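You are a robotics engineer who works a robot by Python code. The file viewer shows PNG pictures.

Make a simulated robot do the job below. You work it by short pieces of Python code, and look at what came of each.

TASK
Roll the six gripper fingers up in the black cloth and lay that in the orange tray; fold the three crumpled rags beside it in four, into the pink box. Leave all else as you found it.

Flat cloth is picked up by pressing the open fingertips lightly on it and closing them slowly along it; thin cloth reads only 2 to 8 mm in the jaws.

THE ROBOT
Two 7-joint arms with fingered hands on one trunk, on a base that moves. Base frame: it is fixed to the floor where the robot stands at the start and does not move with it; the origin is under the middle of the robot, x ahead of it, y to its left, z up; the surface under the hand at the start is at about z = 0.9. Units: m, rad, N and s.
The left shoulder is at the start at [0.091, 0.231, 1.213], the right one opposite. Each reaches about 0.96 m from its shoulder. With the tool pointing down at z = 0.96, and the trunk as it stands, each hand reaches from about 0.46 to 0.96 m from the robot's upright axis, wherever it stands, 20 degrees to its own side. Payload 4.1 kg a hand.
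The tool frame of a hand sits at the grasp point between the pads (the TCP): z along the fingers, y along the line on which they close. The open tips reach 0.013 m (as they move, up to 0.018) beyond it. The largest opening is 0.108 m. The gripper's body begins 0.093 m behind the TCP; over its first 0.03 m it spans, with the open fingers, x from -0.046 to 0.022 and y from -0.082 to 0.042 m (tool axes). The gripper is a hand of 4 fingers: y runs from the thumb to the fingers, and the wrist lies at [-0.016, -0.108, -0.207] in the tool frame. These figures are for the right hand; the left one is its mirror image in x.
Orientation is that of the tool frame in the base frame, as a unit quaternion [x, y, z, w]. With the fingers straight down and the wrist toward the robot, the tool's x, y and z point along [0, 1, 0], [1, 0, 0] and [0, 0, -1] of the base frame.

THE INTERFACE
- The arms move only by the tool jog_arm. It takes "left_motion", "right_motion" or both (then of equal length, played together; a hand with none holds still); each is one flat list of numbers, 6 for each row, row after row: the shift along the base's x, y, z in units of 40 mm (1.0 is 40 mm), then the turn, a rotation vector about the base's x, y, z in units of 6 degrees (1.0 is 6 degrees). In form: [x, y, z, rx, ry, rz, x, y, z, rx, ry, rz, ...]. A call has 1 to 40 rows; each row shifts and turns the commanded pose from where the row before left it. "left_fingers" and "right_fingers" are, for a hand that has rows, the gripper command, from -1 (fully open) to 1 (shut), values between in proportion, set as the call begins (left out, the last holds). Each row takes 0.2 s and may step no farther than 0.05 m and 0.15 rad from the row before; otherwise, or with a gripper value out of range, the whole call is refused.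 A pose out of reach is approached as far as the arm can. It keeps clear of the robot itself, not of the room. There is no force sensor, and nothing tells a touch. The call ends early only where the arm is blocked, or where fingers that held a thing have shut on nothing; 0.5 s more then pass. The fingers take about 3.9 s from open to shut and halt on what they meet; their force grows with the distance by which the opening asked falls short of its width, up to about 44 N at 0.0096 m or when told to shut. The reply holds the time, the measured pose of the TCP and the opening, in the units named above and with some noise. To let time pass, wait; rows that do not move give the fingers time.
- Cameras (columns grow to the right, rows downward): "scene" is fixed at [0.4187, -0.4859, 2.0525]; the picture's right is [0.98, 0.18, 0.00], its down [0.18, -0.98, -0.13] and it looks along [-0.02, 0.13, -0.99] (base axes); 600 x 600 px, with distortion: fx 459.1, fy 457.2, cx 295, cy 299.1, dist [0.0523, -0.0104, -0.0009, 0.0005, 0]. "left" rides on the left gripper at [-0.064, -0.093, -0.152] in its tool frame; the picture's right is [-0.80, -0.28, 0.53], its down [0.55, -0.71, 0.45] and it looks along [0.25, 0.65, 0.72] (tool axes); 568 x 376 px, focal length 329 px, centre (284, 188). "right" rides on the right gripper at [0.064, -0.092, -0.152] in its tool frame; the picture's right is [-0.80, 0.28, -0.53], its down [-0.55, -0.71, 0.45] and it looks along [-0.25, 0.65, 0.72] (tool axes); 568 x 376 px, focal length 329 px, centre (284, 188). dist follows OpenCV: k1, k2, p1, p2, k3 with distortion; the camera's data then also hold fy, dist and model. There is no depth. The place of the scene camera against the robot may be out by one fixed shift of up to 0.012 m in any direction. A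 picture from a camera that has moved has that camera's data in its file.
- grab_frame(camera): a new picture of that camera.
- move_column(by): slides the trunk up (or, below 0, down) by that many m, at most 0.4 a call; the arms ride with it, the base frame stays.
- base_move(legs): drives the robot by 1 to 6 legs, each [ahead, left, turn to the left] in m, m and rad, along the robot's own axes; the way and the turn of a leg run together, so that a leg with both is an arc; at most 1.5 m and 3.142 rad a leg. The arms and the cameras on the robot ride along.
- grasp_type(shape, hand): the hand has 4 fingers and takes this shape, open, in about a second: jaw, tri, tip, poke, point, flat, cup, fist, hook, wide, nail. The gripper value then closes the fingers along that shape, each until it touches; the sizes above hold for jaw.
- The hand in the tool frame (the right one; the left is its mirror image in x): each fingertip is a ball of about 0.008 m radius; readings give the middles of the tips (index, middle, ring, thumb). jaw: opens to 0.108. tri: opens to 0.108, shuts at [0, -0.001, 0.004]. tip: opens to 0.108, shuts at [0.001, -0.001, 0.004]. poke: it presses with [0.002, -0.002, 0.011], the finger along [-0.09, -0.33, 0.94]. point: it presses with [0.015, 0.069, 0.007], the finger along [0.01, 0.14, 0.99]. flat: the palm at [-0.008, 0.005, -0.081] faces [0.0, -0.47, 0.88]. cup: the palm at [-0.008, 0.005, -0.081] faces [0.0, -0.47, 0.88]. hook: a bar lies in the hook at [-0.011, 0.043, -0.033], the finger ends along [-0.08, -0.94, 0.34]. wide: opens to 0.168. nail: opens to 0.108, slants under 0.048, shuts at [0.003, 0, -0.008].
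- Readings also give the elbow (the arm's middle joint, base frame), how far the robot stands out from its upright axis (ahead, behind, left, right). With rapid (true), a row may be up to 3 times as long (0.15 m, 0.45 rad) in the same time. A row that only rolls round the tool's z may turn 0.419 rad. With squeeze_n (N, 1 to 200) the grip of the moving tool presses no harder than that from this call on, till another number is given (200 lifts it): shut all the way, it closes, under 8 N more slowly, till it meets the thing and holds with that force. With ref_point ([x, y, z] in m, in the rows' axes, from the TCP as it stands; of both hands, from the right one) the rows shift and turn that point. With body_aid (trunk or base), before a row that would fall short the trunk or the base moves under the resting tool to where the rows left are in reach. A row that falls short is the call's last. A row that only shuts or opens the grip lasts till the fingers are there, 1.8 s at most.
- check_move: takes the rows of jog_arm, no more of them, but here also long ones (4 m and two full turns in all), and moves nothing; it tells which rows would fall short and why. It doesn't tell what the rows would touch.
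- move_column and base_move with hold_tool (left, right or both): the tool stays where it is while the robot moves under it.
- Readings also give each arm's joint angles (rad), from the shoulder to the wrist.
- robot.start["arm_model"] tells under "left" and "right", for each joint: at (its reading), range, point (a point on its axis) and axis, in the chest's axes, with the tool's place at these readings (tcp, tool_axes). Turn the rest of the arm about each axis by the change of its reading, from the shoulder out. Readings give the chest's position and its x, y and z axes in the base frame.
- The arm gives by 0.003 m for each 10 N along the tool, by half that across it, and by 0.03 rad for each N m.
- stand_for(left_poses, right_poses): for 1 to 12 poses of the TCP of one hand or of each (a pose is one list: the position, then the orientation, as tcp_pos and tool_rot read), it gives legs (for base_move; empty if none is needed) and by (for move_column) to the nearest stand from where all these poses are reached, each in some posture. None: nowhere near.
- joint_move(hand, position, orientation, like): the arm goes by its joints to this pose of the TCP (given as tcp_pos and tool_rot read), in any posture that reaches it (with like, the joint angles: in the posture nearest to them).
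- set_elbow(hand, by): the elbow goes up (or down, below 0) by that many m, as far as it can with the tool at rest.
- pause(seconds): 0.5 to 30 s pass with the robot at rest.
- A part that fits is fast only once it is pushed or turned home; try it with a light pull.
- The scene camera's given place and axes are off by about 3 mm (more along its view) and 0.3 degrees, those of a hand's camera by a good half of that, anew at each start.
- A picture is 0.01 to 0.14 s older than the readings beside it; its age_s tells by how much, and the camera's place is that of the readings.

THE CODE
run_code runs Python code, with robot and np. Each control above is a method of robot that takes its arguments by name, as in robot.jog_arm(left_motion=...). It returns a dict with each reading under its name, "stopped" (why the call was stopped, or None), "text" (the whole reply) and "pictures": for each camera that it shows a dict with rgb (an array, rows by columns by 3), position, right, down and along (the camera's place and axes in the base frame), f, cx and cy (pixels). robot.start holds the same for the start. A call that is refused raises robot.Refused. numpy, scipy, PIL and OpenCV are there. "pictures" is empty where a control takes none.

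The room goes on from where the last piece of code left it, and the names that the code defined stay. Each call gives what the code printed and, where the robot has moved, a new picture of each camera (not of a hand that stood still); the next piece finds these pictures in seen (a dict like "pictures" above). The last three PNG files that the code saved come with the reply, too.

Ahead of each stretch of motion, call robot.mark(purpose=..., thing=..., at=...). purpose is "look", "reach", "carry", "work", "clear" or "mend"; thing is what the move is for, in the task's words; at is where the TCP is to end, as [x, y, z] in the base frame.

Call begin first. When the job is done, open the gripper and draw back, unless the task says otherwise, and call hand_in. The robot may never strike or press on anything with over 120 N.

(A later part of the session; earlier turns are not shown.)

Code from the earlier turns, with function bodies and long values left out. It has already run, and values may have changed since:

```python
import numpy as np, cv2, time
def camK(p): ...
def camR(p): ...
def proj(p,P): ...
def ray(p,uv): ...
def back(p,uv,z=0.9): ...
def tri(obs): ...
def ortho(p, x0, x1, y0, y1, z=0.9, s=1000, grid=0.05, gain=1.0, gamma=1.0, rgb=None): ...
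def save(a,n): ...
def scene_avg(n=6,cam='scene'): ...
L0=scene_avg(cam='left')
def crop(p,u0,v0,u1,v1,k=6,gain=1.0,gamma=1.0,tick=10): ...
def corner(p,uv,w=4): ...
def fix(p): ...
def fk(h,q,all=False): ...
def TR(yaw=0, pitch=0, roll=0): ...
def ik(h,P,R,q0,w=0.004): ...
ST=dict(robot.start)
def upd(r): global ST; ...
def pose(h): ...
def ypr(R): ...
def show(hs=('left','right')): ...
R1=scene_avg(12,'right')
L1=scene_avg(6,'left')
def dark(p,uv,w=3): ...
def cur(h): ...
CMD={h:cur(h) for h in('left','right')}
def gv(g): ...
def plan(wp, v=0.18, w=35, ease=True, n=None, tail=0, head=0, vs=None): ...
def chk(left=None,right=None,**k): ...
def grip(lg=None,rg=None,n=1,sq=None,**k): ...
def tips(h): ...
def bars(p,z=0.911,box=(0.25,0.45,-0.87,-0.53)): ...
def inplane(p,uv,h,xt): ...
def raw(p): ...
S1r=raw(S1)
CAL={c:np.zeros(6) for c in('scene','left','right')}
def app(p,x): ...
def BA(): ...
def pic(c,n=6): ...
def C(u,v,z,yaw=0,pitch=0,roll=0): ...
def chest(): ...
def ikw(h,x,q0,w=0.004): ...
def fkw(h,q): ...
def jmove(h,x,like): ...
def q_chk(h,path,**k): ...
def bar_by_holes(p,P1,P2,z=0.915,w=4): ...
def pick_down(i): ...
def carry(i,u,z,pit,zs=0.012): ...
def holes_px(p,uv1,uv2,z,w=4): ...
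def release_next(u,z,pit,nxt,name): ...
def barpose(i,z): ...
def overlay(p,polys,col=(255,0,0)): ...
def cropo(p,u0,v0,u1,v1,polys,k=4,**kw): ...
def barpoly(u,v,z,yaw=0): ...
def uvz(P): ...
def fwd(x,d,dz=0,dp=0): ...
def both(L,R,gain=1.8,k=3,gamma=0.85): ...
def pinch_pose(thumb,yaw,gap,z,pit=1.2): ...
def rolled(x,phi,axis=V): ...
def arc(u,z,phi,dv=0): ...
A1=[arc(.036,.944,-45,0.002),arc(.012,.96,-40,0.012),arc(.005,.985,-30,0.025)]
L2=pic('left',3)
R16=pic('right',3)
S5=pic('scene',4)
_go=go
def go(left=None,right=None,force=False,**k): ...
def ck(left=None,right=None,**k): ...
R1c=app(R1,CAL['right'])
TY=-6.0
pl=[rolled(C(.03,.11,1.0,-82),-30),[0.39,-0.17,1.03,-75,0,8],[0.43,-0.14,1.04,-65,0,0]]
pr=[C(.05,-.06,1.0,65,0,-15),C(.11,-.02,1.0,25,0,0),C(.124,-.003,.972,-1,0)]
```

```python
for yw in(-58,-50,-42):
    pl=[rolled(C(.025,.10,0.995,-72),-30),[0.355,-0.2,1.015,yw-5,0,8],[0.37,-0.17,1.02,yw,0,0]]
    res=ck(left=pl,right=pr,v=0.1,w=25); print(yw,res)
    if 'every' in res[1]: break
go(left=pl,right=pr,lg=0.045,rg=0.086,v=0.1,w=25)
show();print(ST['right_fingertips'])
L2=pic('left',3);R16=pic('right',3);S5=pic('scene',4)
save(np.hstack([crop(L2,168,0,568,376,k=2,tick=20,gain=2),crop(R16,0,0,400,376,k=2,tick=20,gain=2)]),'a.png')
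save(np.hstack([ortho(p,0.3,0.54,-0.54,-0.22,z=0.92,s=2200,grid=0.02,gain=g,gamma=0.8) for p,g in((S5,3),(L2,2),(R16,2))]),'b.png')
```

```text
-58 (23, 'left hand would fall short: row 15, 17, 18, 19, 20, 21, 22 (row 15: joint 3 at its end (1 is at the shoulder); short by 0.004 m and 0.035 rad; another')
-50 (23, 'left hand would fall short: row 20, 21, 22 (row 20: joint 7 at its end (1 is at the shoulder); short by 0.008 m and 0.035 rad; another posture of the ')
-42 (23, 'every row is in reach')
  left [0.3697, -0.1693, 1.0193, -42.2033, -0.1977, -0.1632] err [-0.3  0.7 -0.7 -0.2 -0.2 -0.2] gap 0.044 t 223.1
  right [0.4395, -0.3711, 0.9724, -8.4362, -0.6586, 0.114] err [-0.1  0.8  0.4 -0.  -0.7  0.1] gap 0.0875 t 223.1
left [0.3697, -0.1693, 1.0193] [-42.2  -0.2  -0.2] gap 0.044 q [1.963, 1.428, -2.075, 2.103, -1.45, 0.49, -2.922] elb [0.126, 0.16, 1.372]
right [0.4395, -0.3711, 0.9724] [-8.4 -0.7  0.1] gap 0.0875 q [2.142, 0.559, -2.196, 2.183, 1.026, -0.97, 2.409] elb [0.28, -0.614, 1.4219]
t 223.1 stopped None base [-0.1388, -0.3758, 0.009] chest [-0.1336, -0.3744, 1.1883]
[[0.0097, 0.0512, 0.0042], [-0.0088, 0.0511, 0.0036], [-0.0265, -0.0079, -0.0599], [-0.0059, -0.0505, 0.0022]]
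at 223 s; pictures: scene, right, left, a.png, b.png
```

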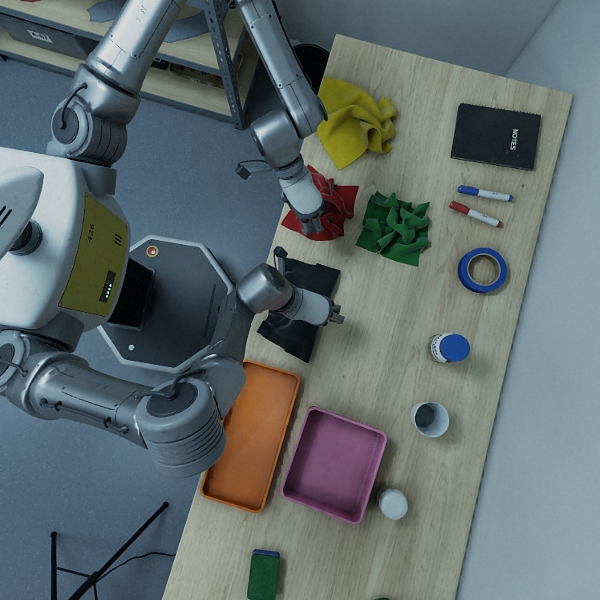

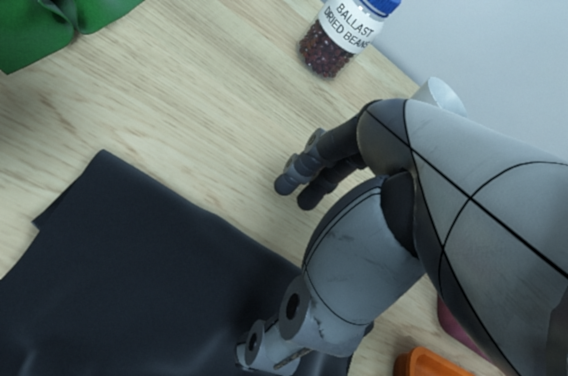

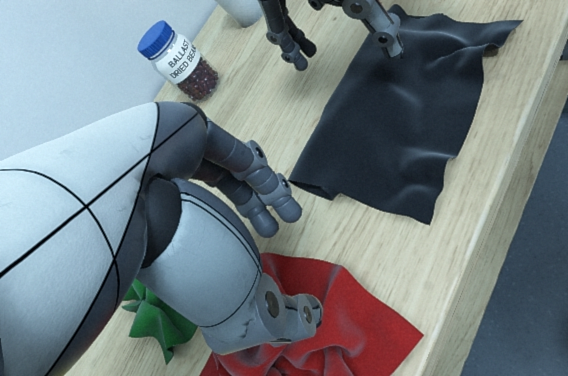

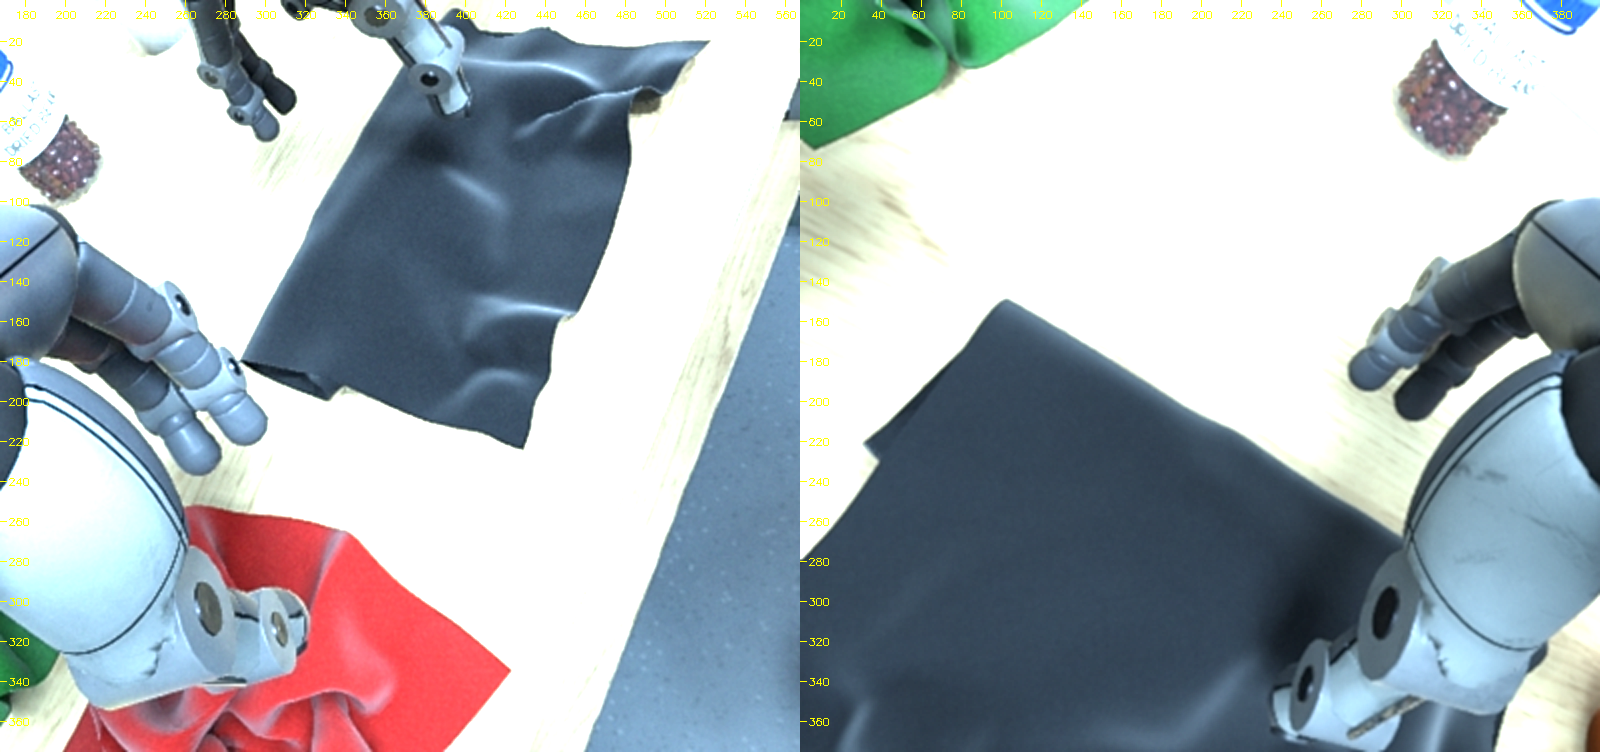

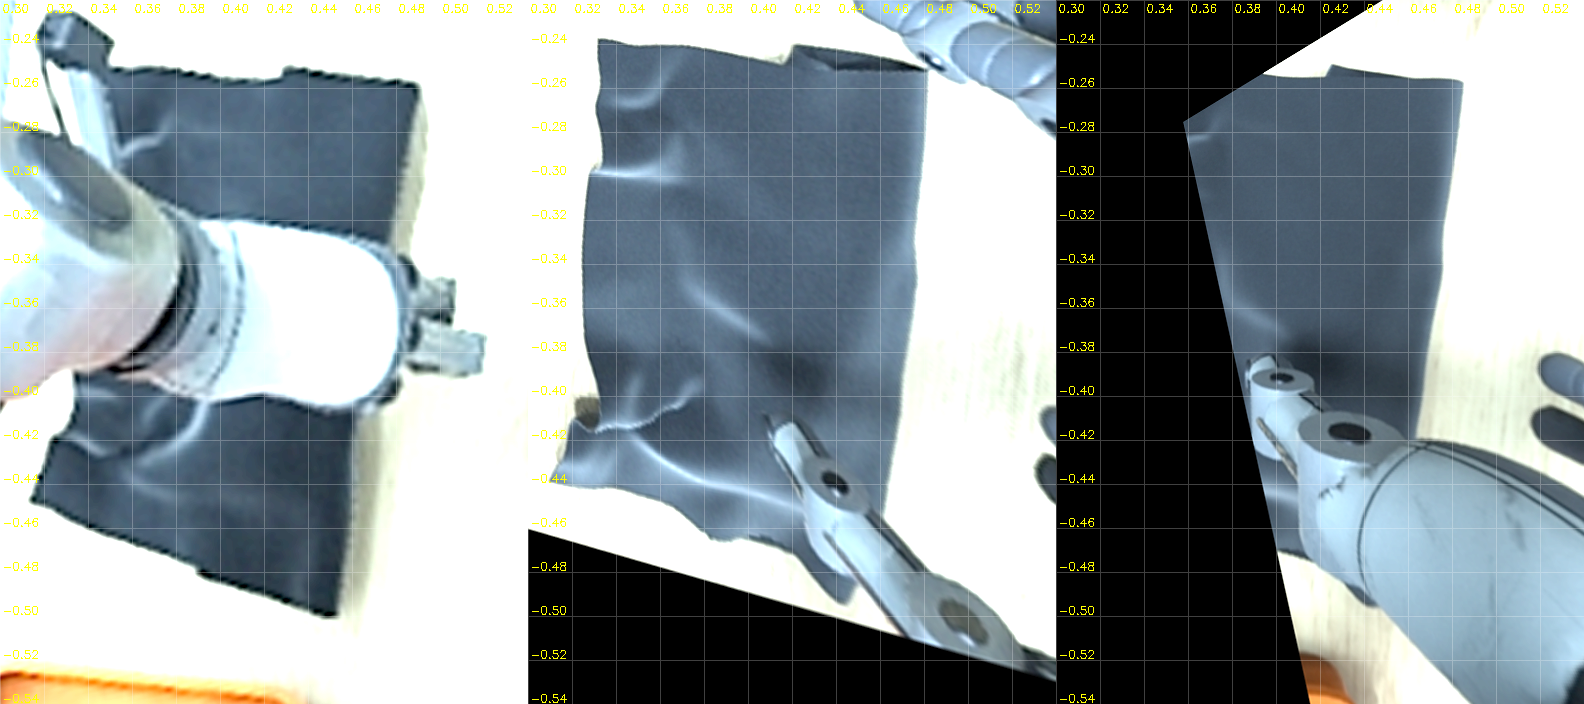

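```python
CMD['right']=cur('right')
go(right=[C(.1205,-.003,.95,-1,-0.3),C(.1205,-.003,.9135,-1,-0.3)],vs=[.06,.035])
L3=pic('left',2)
go(right=[C(.124,-.003,.9135,-1,-0.3)],rg=0,sq=20,n=3,tail=4)
print(ST['right_fingertips'])
L2=pic('left',3);R16=pic('right',3)
save(np.hstack([crop(L,270,0,540,240,k=3,tick=20,gain=2) for L in(L3,L2)]),'a.png')
```

```text
right [0.4362, -0.3716, 0.9134, -8.4368, -0.0868, 0.0749] err [ 0.1 -0.1 -0.1 -0.   0.2  0.1] gap 0.0875 t 225.6
  right [0.4397, -0.3728, 0.914, -8.4367, -0.0987, 0.2365] err [ 0.1 -0.9  0.5 -0.   0.2  0.2] gap 0.0513 t 227.5
[[0.0089, 0.0291, 0.0045], [-0.0093, 0.0297, 0.0055], [-0.0265, -0.0079, -0.0599], [-0.0043, -0.0407, 0.0028]]
at 228 s; pictures: scene, right, a.png
```

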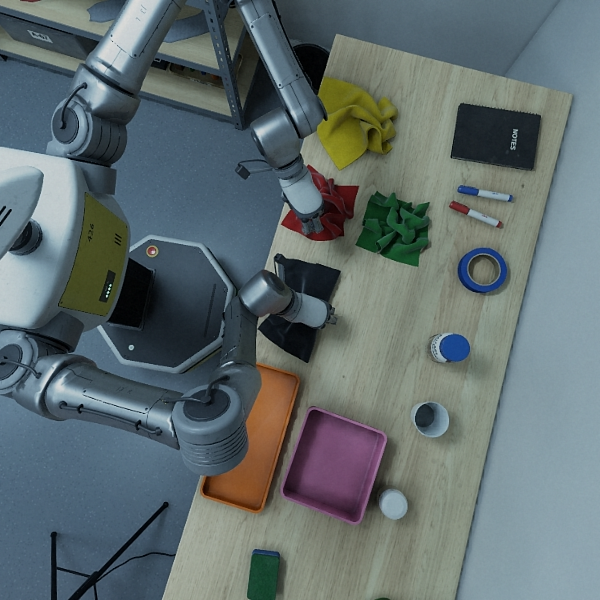

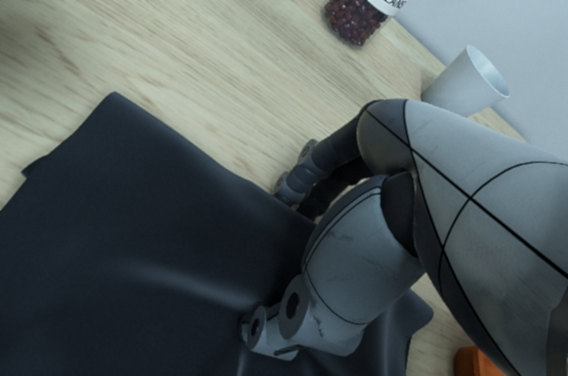

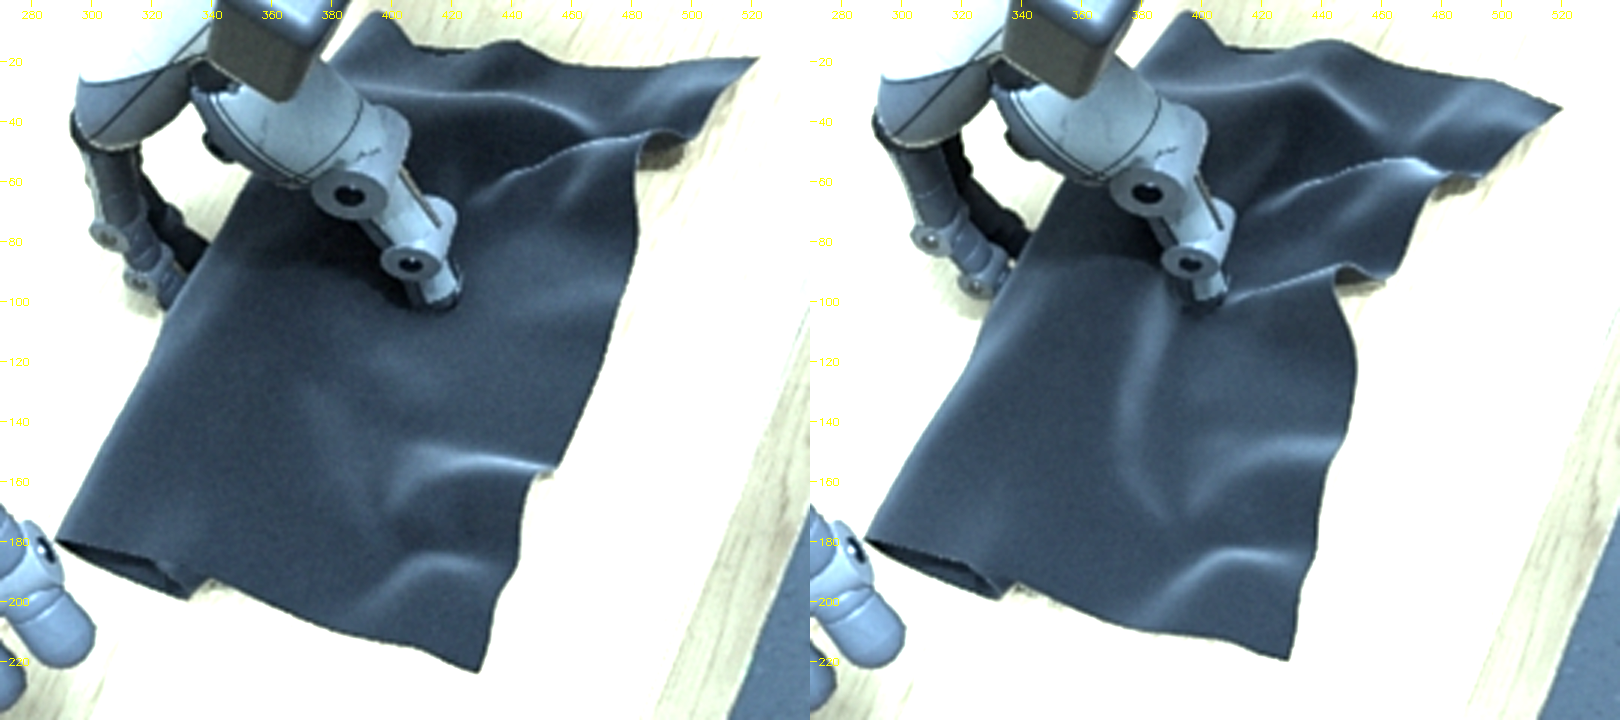

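```python
robot.mark(purpose='carry',thing='roll of black cloth into the orange tray',at=[0.35,-0.693,0.92])
go(right=[C(.124,-.003,.935,-1,0),C(.126,-.01,.985,0,5)],vs=[.03,.05])
print(ST['right_fingertips'])
L2=pic('left',3);R16=pic('right',3);S5=pic('scene',4)
save(np.hstack([crop(L2,250,0,568,260,k=3,tick=20,gain=2),crop(R16,0,0,400,376,k=2,tick=20,gain=2)[:780].copy().__class__((0,)) if False else np.pad(crop(R16,0,0,400,376,k=2,tick=20,gain=2),((0,28),(0,0),(0,0)))]),'a.png')
save(ortho(S5,0.3,0.54,-0.54,-0.22,z=0.97,s=2200,grid=0.02,gain=3,gamma=0.8),'b.png')
```

```text
right [0.4408, -0.3804, 0.9853, -7.3048, 5.1973, 0.0069] err [ 0.1 -1.3  0.3  0.1  0.2  0. ] gap 0.0432 t 230.1
[[0.0096, 0.0236, 0.0058], [-0.0091, 0.0227, 0.0049], [-0.0274, -0.0035, -0.0708], [-0.0054, -0.0442, 0.0034]]
at 230 s; pictures: scene, right, a.png, b.png
```

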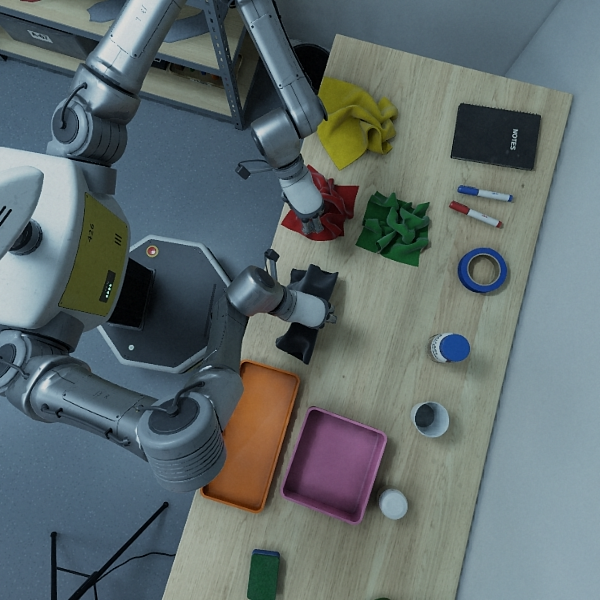

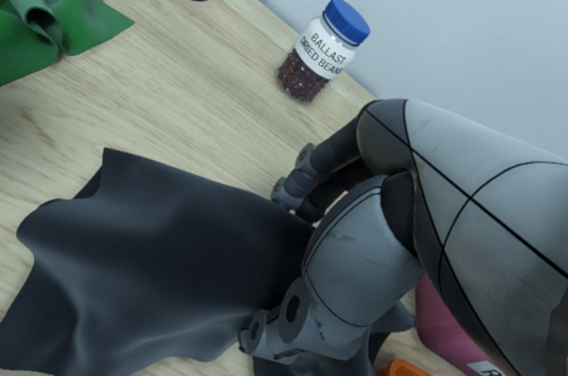

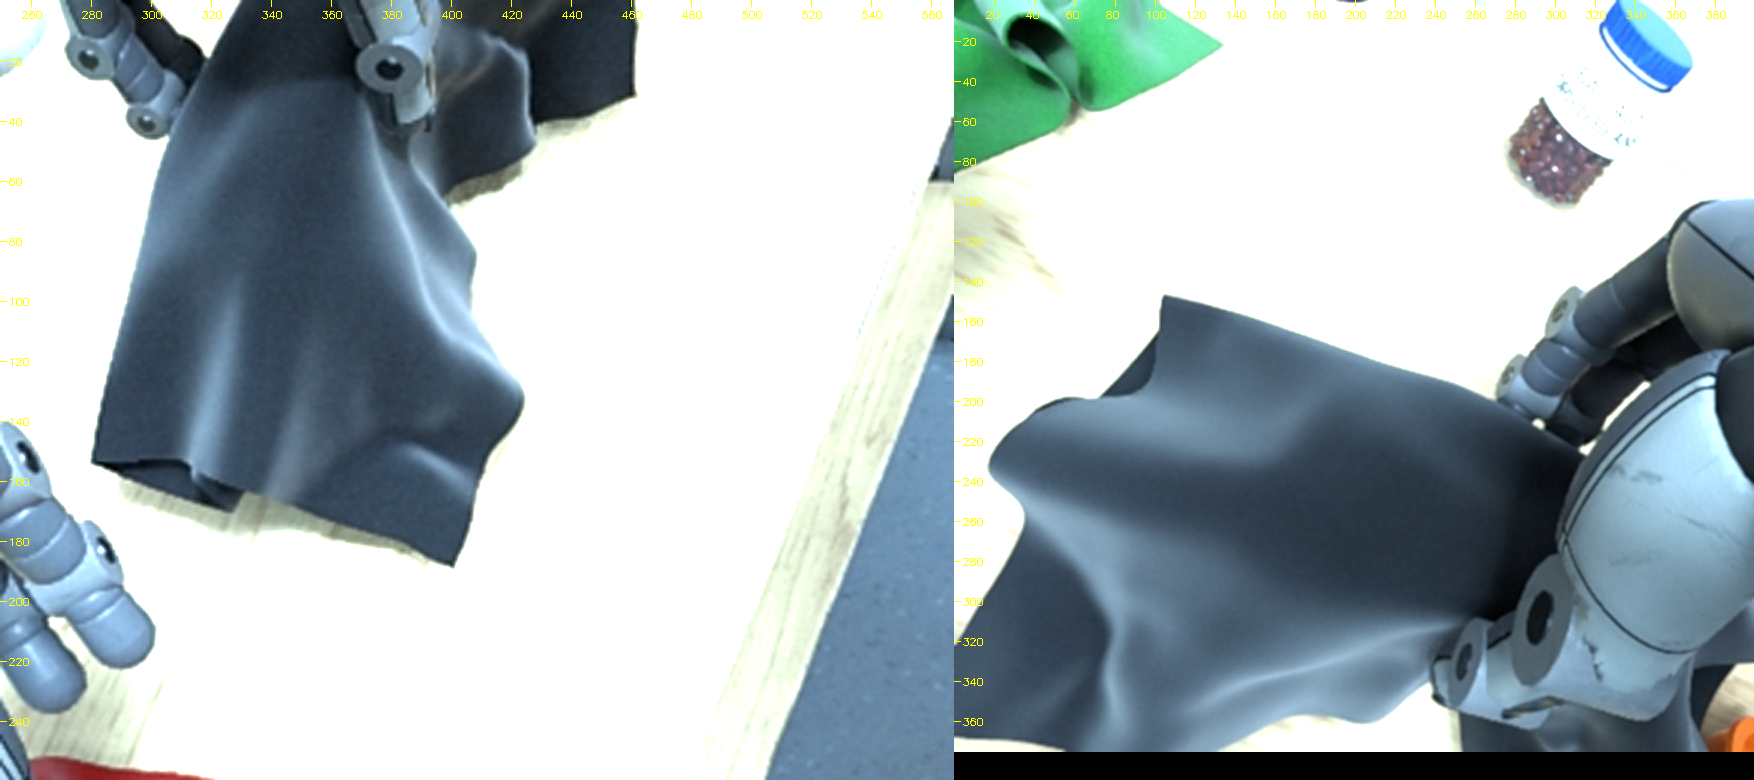

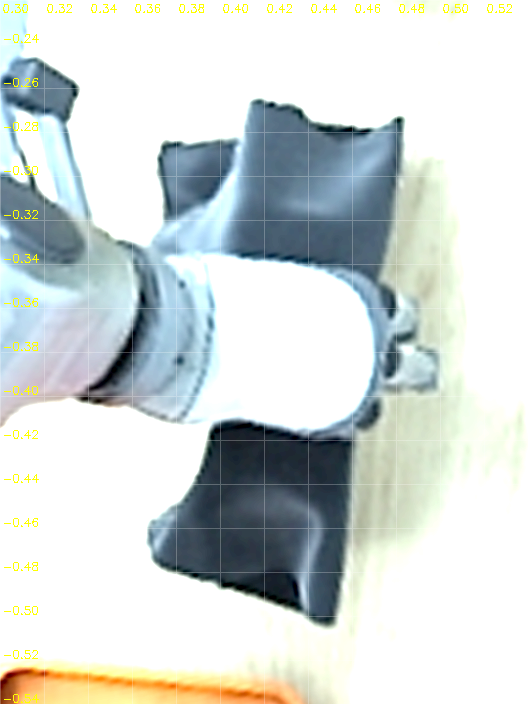

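```python
CMD['right']=cur('right')
pr=[[0.435,-0.40,1.018,-7,9,0],[0.422,-0.56,1.025,TY,12,0],[0.418,-0.695,1.015,TY,14,0]]
print(ck(right=pr+[[0.41,-0.695,0.975,TY,14,0],[0.38,-0.693,0.945,TY,8,0],[0.355,-0.693,0.92,TY,0,0]],vs=[.06,.12,.12,.05,.05,.05]))
go(right=pr,vs=[.06,.12,.12])
print(ST['right_fingertips']);show(['right'])
L2=pic('left',3);R16=pic('right',3);S5=pic('scene',4)
save(np.hstack([crop(L2,260,0,440,100,k=5,tick=20,gain=1.5),crop(R16,0,126,450,376,k=2,tick=20,gain=2)]),'a.png')
save(ortho(S5,0.24,0.54,-0.88,-0.5,z=0.97,s=2200,grid=0.02,gain=2.5,gamma=0.8),'b.png')
```

```text
(29, 'every row is in reach')
  right [0.4179, -0.6946, 1.0141, -6.2204, 14.1432, 0.1185] err [-0.1  0.4 -0.9 -0.2  0.1  0.1] gap 0.0421 t 234.9
[[0.0099, 0.0227, 0.0056], [-0.0091, 0.0215, 0.0041], [-0.0274, -0.0035, -0.0708], [-0.0058, -0.045, 0.0031]]
right [0.4179, -0.6946, 1.0141] [-6.2 14.1  0.1] gap 0.0421 q [1.927, 1.59, -2.386, 2.485, 0.257, -0.979, 1.965] elb [0.086, -0.943, 1.345]
t 234.9 stopped None base [-0.1388, -0.3758, 0.009] chest [-0.134, -0.3761, 1.1883]
at 235 s; pictures: scene, right, a.png, b.png
```

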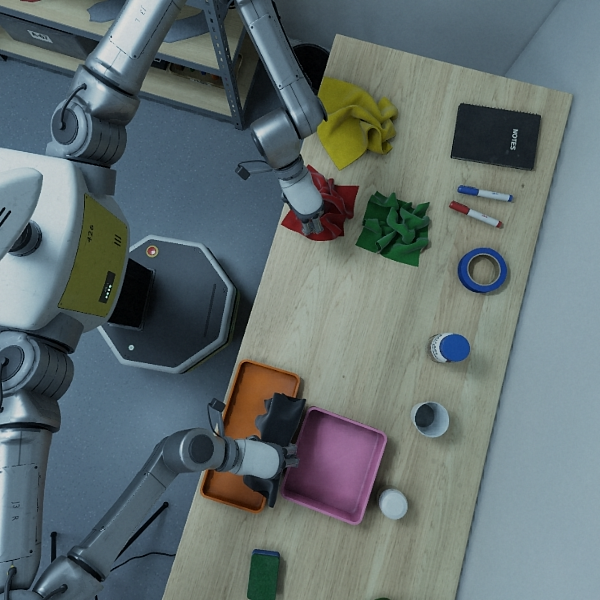

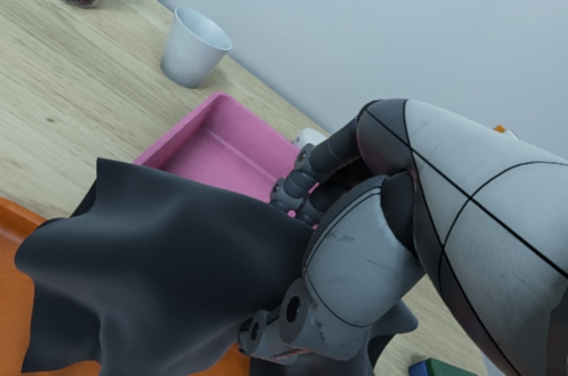

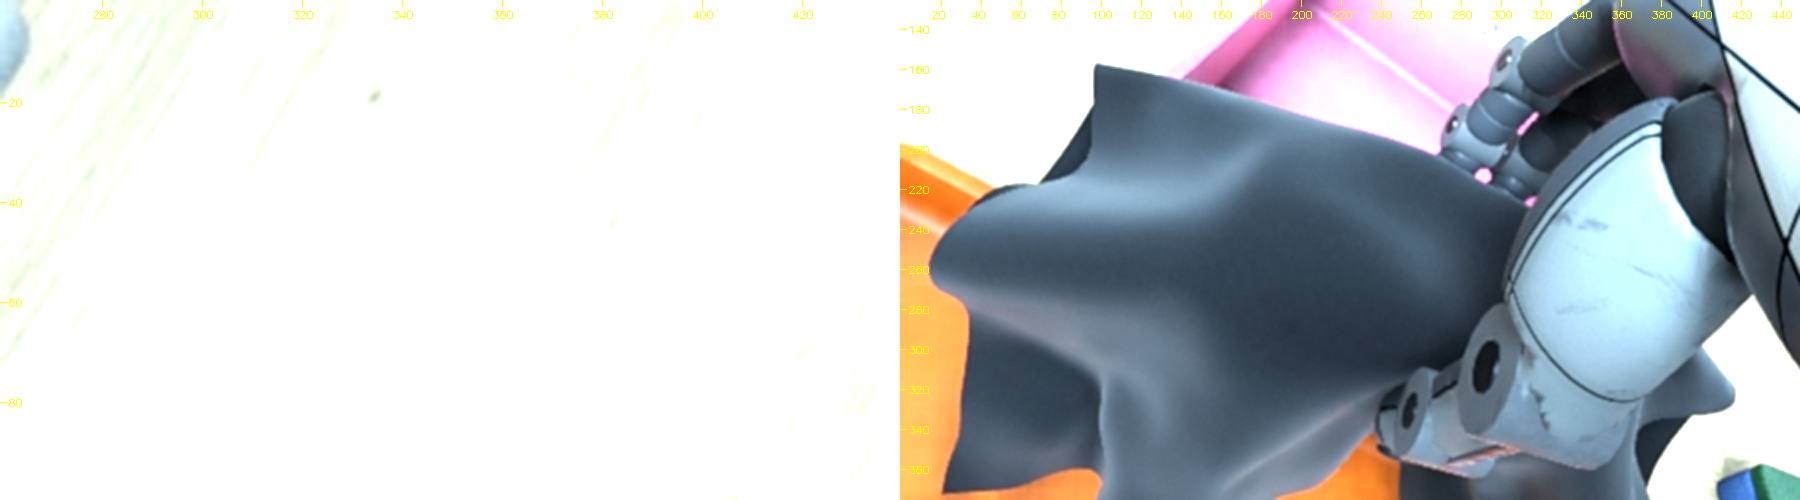

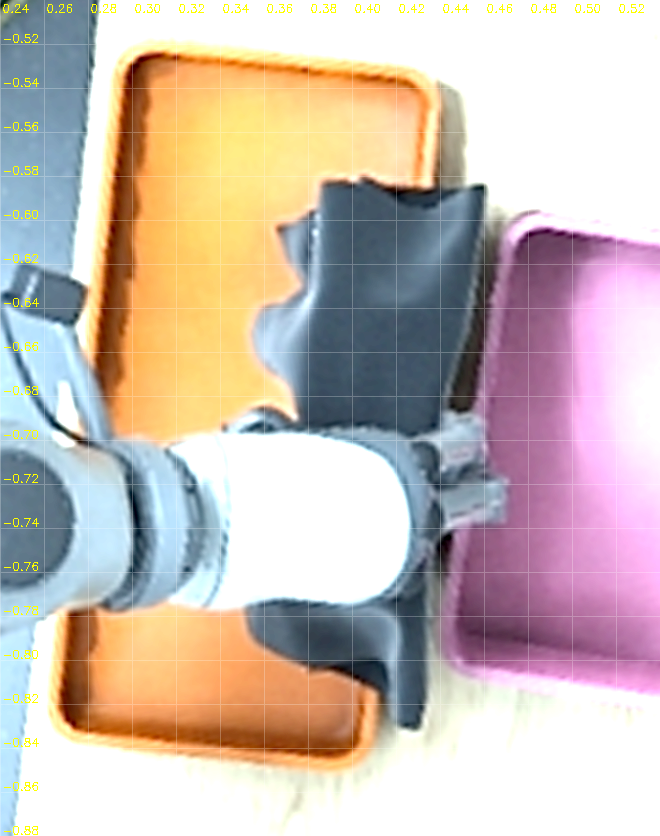

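```python
for a,s in [((22,371),(0.366,-0.604)),((98,157),(0.4605,-0.584)),((15,260),(0.386,-0.583))]:
    print(tri([(R16,a),(S5,proj(S5,np.r_[s,.97])[0])]))
```

```text
(array([ 0.3625, -0.6099,  0.9037]), [1.8125393518326376, 0.311959413416702])
(array([ 0.4601, -0.5828,  0.9735]), [1.726643929569529, 0.4116005963199021])
(array([ 0.3857, -0.5831,  0.9647]), [0.9492567962880539, 0.14160644324305563])
at 235 s; pictures: none, as the robot has not moved
```

```python
CMD['right']=cur('right')
pr=[[0.412,-0.688,0.985,TY,14,0],[0.388,-0.685,0.956,TY,9,0],[0.364,-0.684,0.938,TY,3,0]]
go(right=pr,v=0.045)
print(ST['right_fingertips'])
R16=pic('right',3);S5=pic('scene',4)
save(crop(R16,0,76,450,376,k=2,tick=20,gain=2),'a.png')
save(ortho(S5,0.24,0.54,-0.88,-0.5,z=0.92,s=2200,grid=0.02,gain=2.5,gamma=0.8),'b.png')
```

```text
right [0.3646, -0.6838, 0.9386, -5.84, 2.9984, 0.0718] err [ 0.6  0.2  0.6  0.2 -0.   0.1] gap 0.0421 t 237.8
[[0.0099, 0.0227, 0.0056], [-0.0091, 0.0215, 0.0041], [-0.0274, -0.0035, -0.0708], [-0.0058, -0.045, 0.0031]]
at 238 s; pictures: scene, right, a.png, b.png
```

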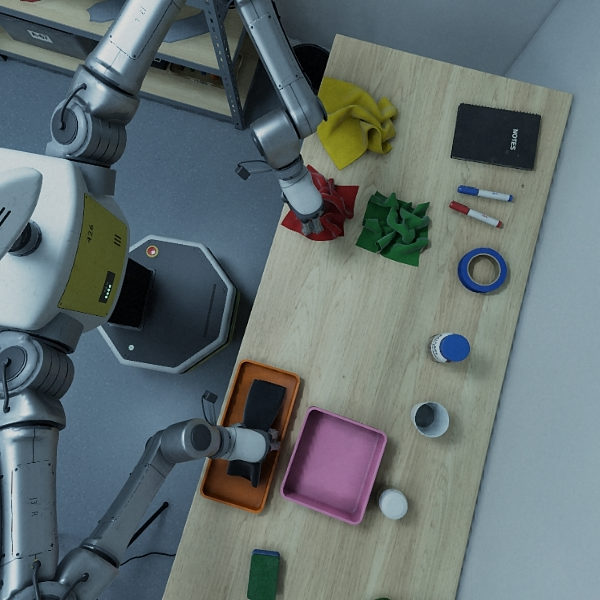

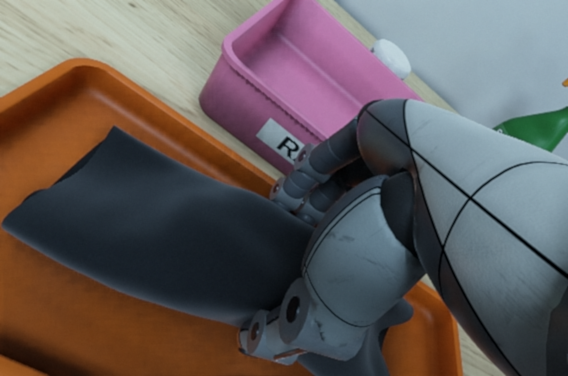

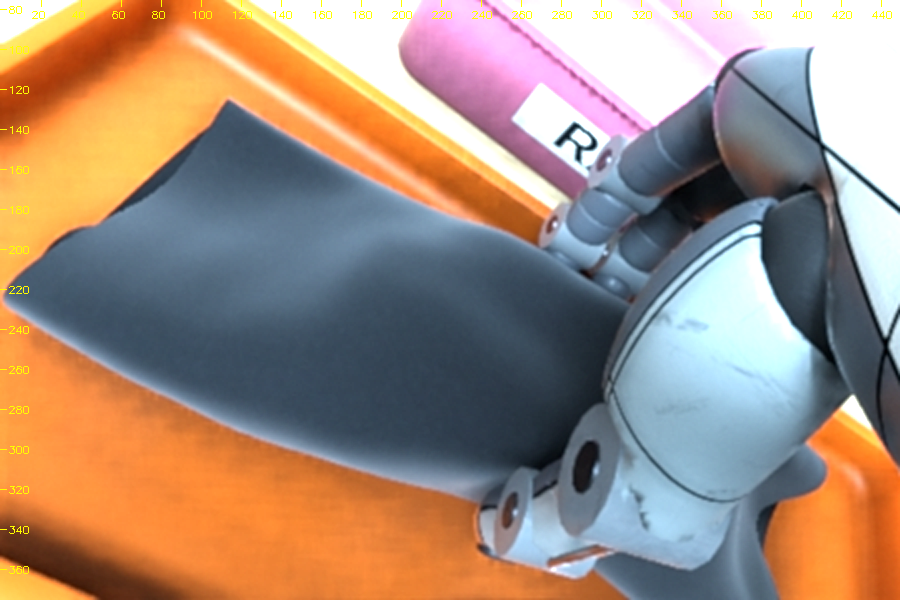

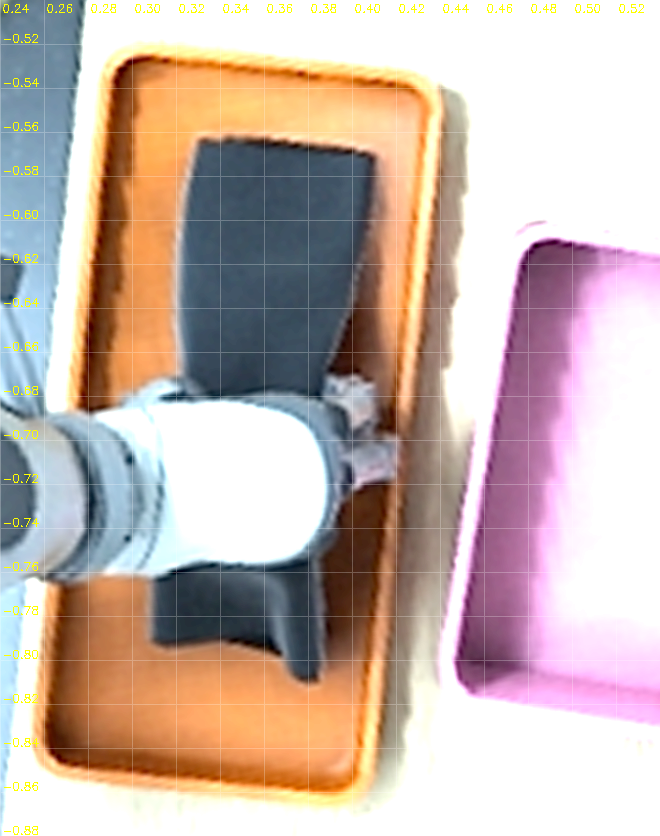

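```python
show()
CMD['right']=cur('right')
go(right=[[0.355,-0.686,0.930,TY,1,0],[0.3515,-0.687,0.9225,TY,0,0]],v=0.025)
print(ST['right_fingertips'])
R16=pic('right',3)
save(crop(R16,0,76,450,376,k=2,tick=20,gain=2),'a.png')
```

```text
left [0.3697, -0.1704, 1.0199] [-42.2  -0.2  -0.2] gap 0.044 q [1.962, 1.428, -2.075, 2.101, -1.449, 0.49, -2.923] elb [0.126, 0.16, 1.372]
right [0.3646, -0.6838, 0.9386] [-5.8  3.   0.1] gap 0.0421 q [1.854, 1.51, -2.494, 2.515, 0.241, -0.956, 2.042] elb [0.114, -0.934, 1.337]
t 237.8 stopped None base [-0.1388, -0.3758, 0.009] chest [-0.1341, -0.3762, 1.1888]
  right [0.3519, -0.6864, 0.926, -5.9148, 0.2468, -0.0683] err [ 0.4  0.6  3.5  0.1  0.2 -0.1] gap 0.0418 t 239.5
[[0.0099, 0.0219, 0.0049], [-0.0094, 0.0231, 0.0054], [-0.0274, -0.0035, -0.0708], [-0.0051, -0.0438, 0.0024]]
at 240 s; pictures: scene, right, a.png
```

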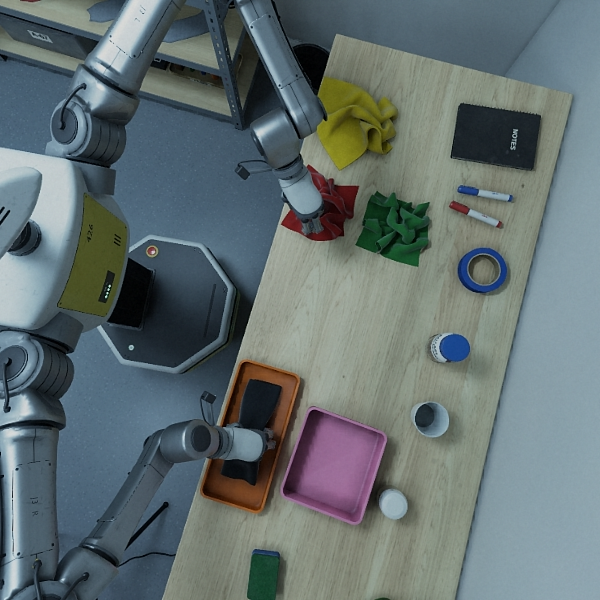

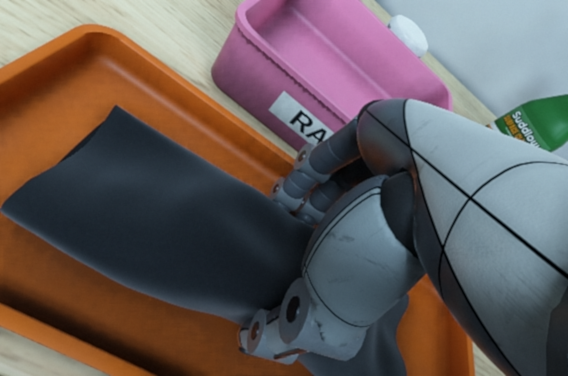

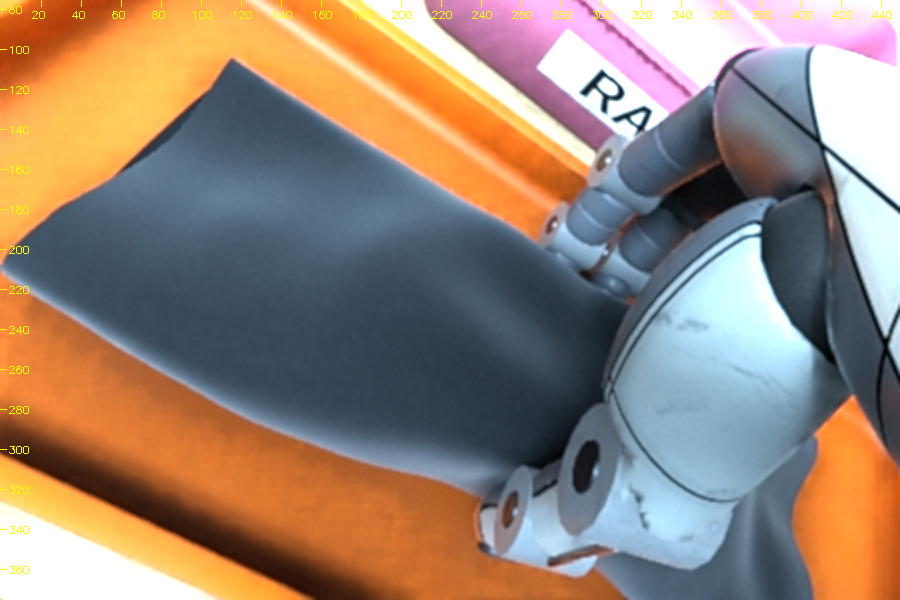

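```python
robot.mark(purpose='clear',thing='roll of black cloth in the orange tray',at=[0.36,-0.68,1.0])
x=CMD['right'].copy()
go(right=[x+[-0.004,0,0.004,0,0,0]],rg=0.072,n=4,tail=2)
print(ST['right_fingertips'])
CMD['right']=cur('right'); x=CMD['right'].copy()
go(right=[x+[0.001,0,0.035,0,0,0],x+[0.025,0.01,0.08,5,0,0]],vs=[.05,.1])
R16=pic('right',3);S5=pic('scene',8)
save(crop(R16,0,76,450,376,k=2,tick=20,gain=2),'a.png')
save(ortho(S5,0.24,0.54,-0.88,-0.5,z=0.92,s=2200,grid=0.02,gain=2.5,gamma=0.8),'b.png')
save(ortho(S5,0.28,0.75,-0.25,0.32,z=0.905,s=1900,grid=0.05,gain=1.6,gamma=0.8),'c.png')
```

```text
Traceback (most recent call last):
  File "code84", line 4, in <module>
    go(right=[x+[-0.004,0,0.004,0,0,0]],rg=0.072,n=4,tail=2)
    ~~^^^^^^^^^^^^^^^^^^^^^^^^^^^^^^^^^^^^^^^^^^^^^^^^^^^^^^
  File "code75", line 8, in go
    if 'every row is in reach' not in t and not force: raise Exception(t)
                                                       ^^^^^^^^^^^^^^^^^^
Exception: right hand would fall short: row 4 (row 4: joint 3, 4 at its end (1 is at the shoulder); short by 0.003 m and 0.0 rad; another posture of the arm reaches the last pose; with body_aid the robot looks for a place from which the rows are in reach)
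right fingertips at the last pose, as now bent (base frame): [[0.37, -0.68, 0.921], [0.369, -0.7, 0.921], [0.34, -0.713, 0.997], [0.303, -0.688, 0.923]]
at 240 s; pictures: scene
```

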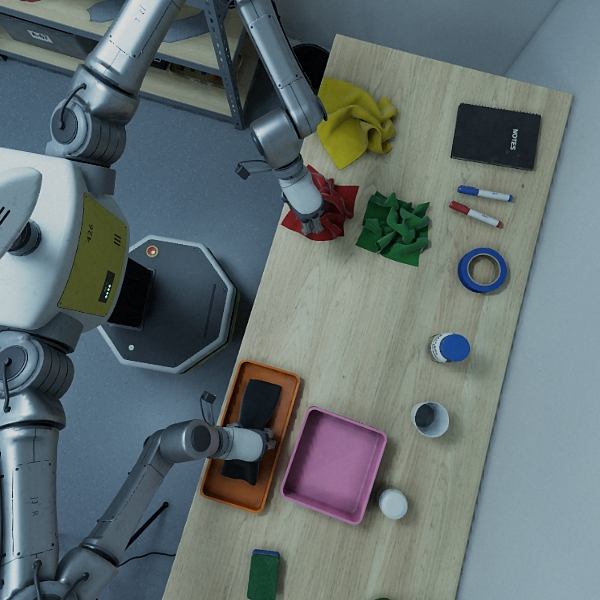

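```python
x=CMD['right'].copy()
go(right=[x+[-0.003,0,0.005,0,-2.5,0]],rg=0.072,n=4,tail=2)
print(ST['right_fingertips'])
CMD['right']=cur('right'); x=CMD['right'].copy()
go(right=[x+[0.001,0,0.035,0,-5,0],x+[0.03,0.02,0.085,8,-8,0]],vs=[.05,.1])
R16=pic('right',3);S5=pic('scene',8)
save(crop(R16,0,76,450,376,k=2,tick=20,gain=2),'a.png')
save(ortho(S5,0.24,0.54,-0.88,-0.5,z=0.92,s=2200,grid=0.02,gain=2.5,gamma=0.8),'b.png')
save(ortho(S5,0.28,0.75,-0.25,0.32,z=0.905,s=1900,grid=0.05,gain=1.6,gamma=0.8),'c.png')
```

```text
right [0.3481, -0.6868, 0.9274, -5.8454, -2.7433, -0.3024] err [-0.4  0.2 -0.1  0.2 -0.2 -0.3] gap 0.0718 t 240.9
[[0.0094, 0.044, 0.0044], [-0.0096, 0.044, 0.0046], [-0.0274, -0.0076, -0.0598], [-0.0051, -0.0438, 0.0024]]
  right [0.3783, -0.6671, 1.0119, 1.9244, -10.5554, -0.3105] err [ 0.2 -0.3 -0.5 -0.2  0.2 -0. ] gap 0.0718 t 243.6
at 244 s; pictures: scene, right, a.png, b.png, c.png
```

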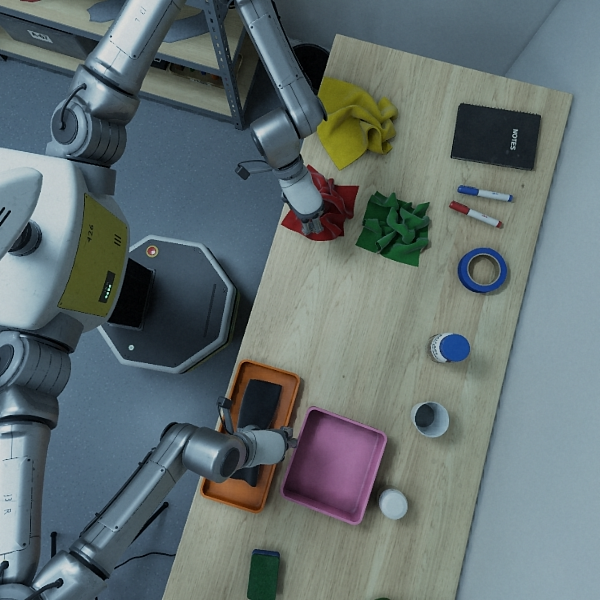

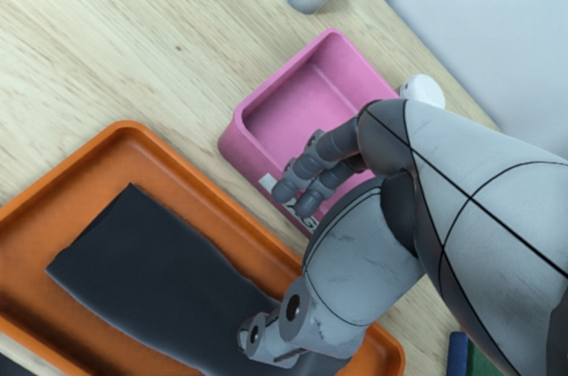

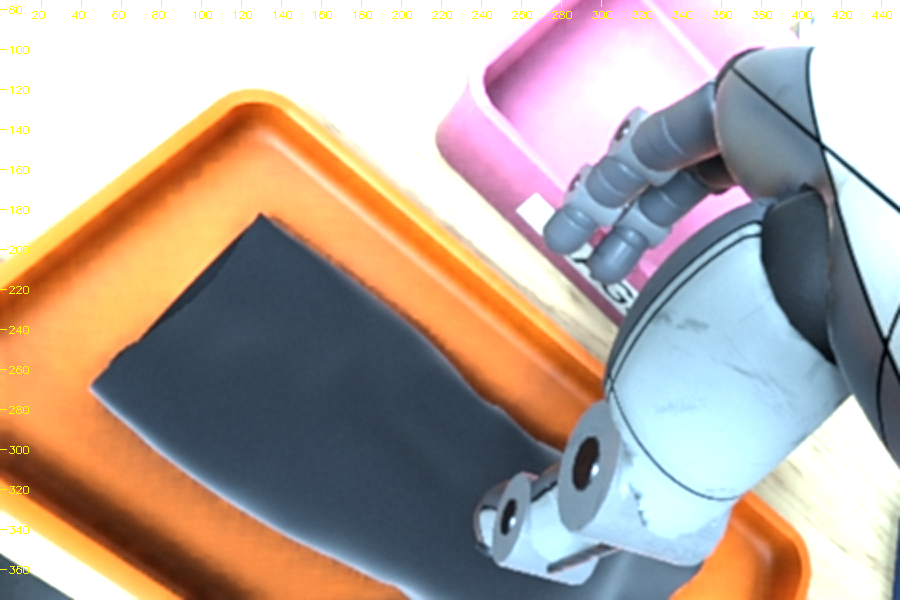

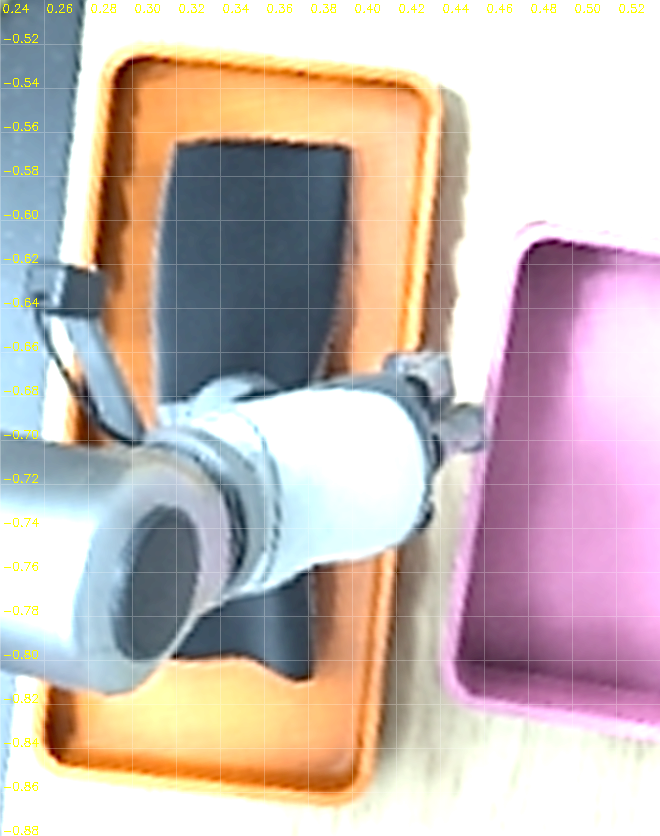

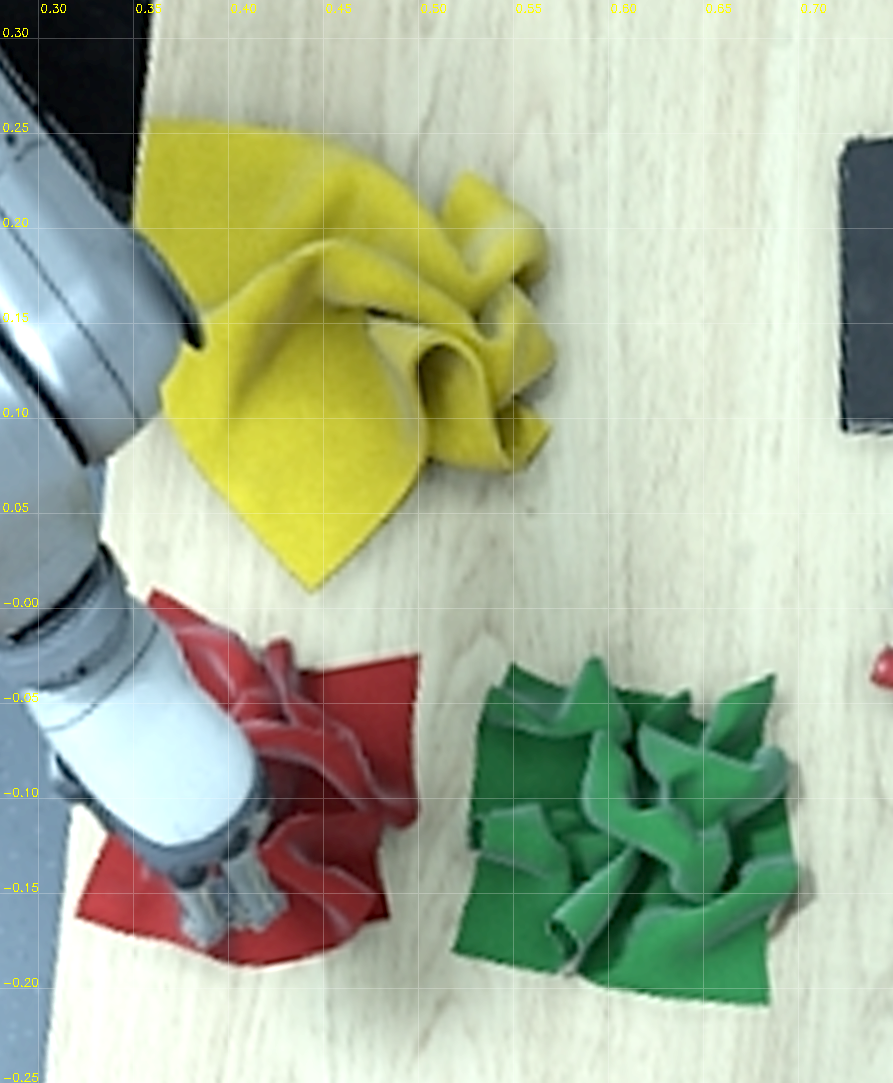

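```python
S1c=app(S1r,CAL['scene']); L1c=app(L1,CAL['left']); L0c=app(L0,CAL['left'])
L2=pic('left',4)
save(np.hstack([ortho(p,0.29,0.53,-0.21,0.04,z=0.905,s=3200,grid=0.02,gain=g,gamma=0.8) for p,g in((S1c,2.2),(L2,1.2))]),'a.png')
save(np.hstack([ortho(p,0.49,0.73,-0.23,0.02,z=0.905,s=3200,grid=0.02,gain=g,gamma=0.8) for p,g in((S5,2.2),(L1c,1.3))]),'b.png')
save(ortho(S5,0.3,0.62,-0.02,0.3,z=0.905,s=3000,grid=0.02,gain=1.6),'c.png')
```

```text
at 244 s; pictures: a.png, b.png, c.png
```

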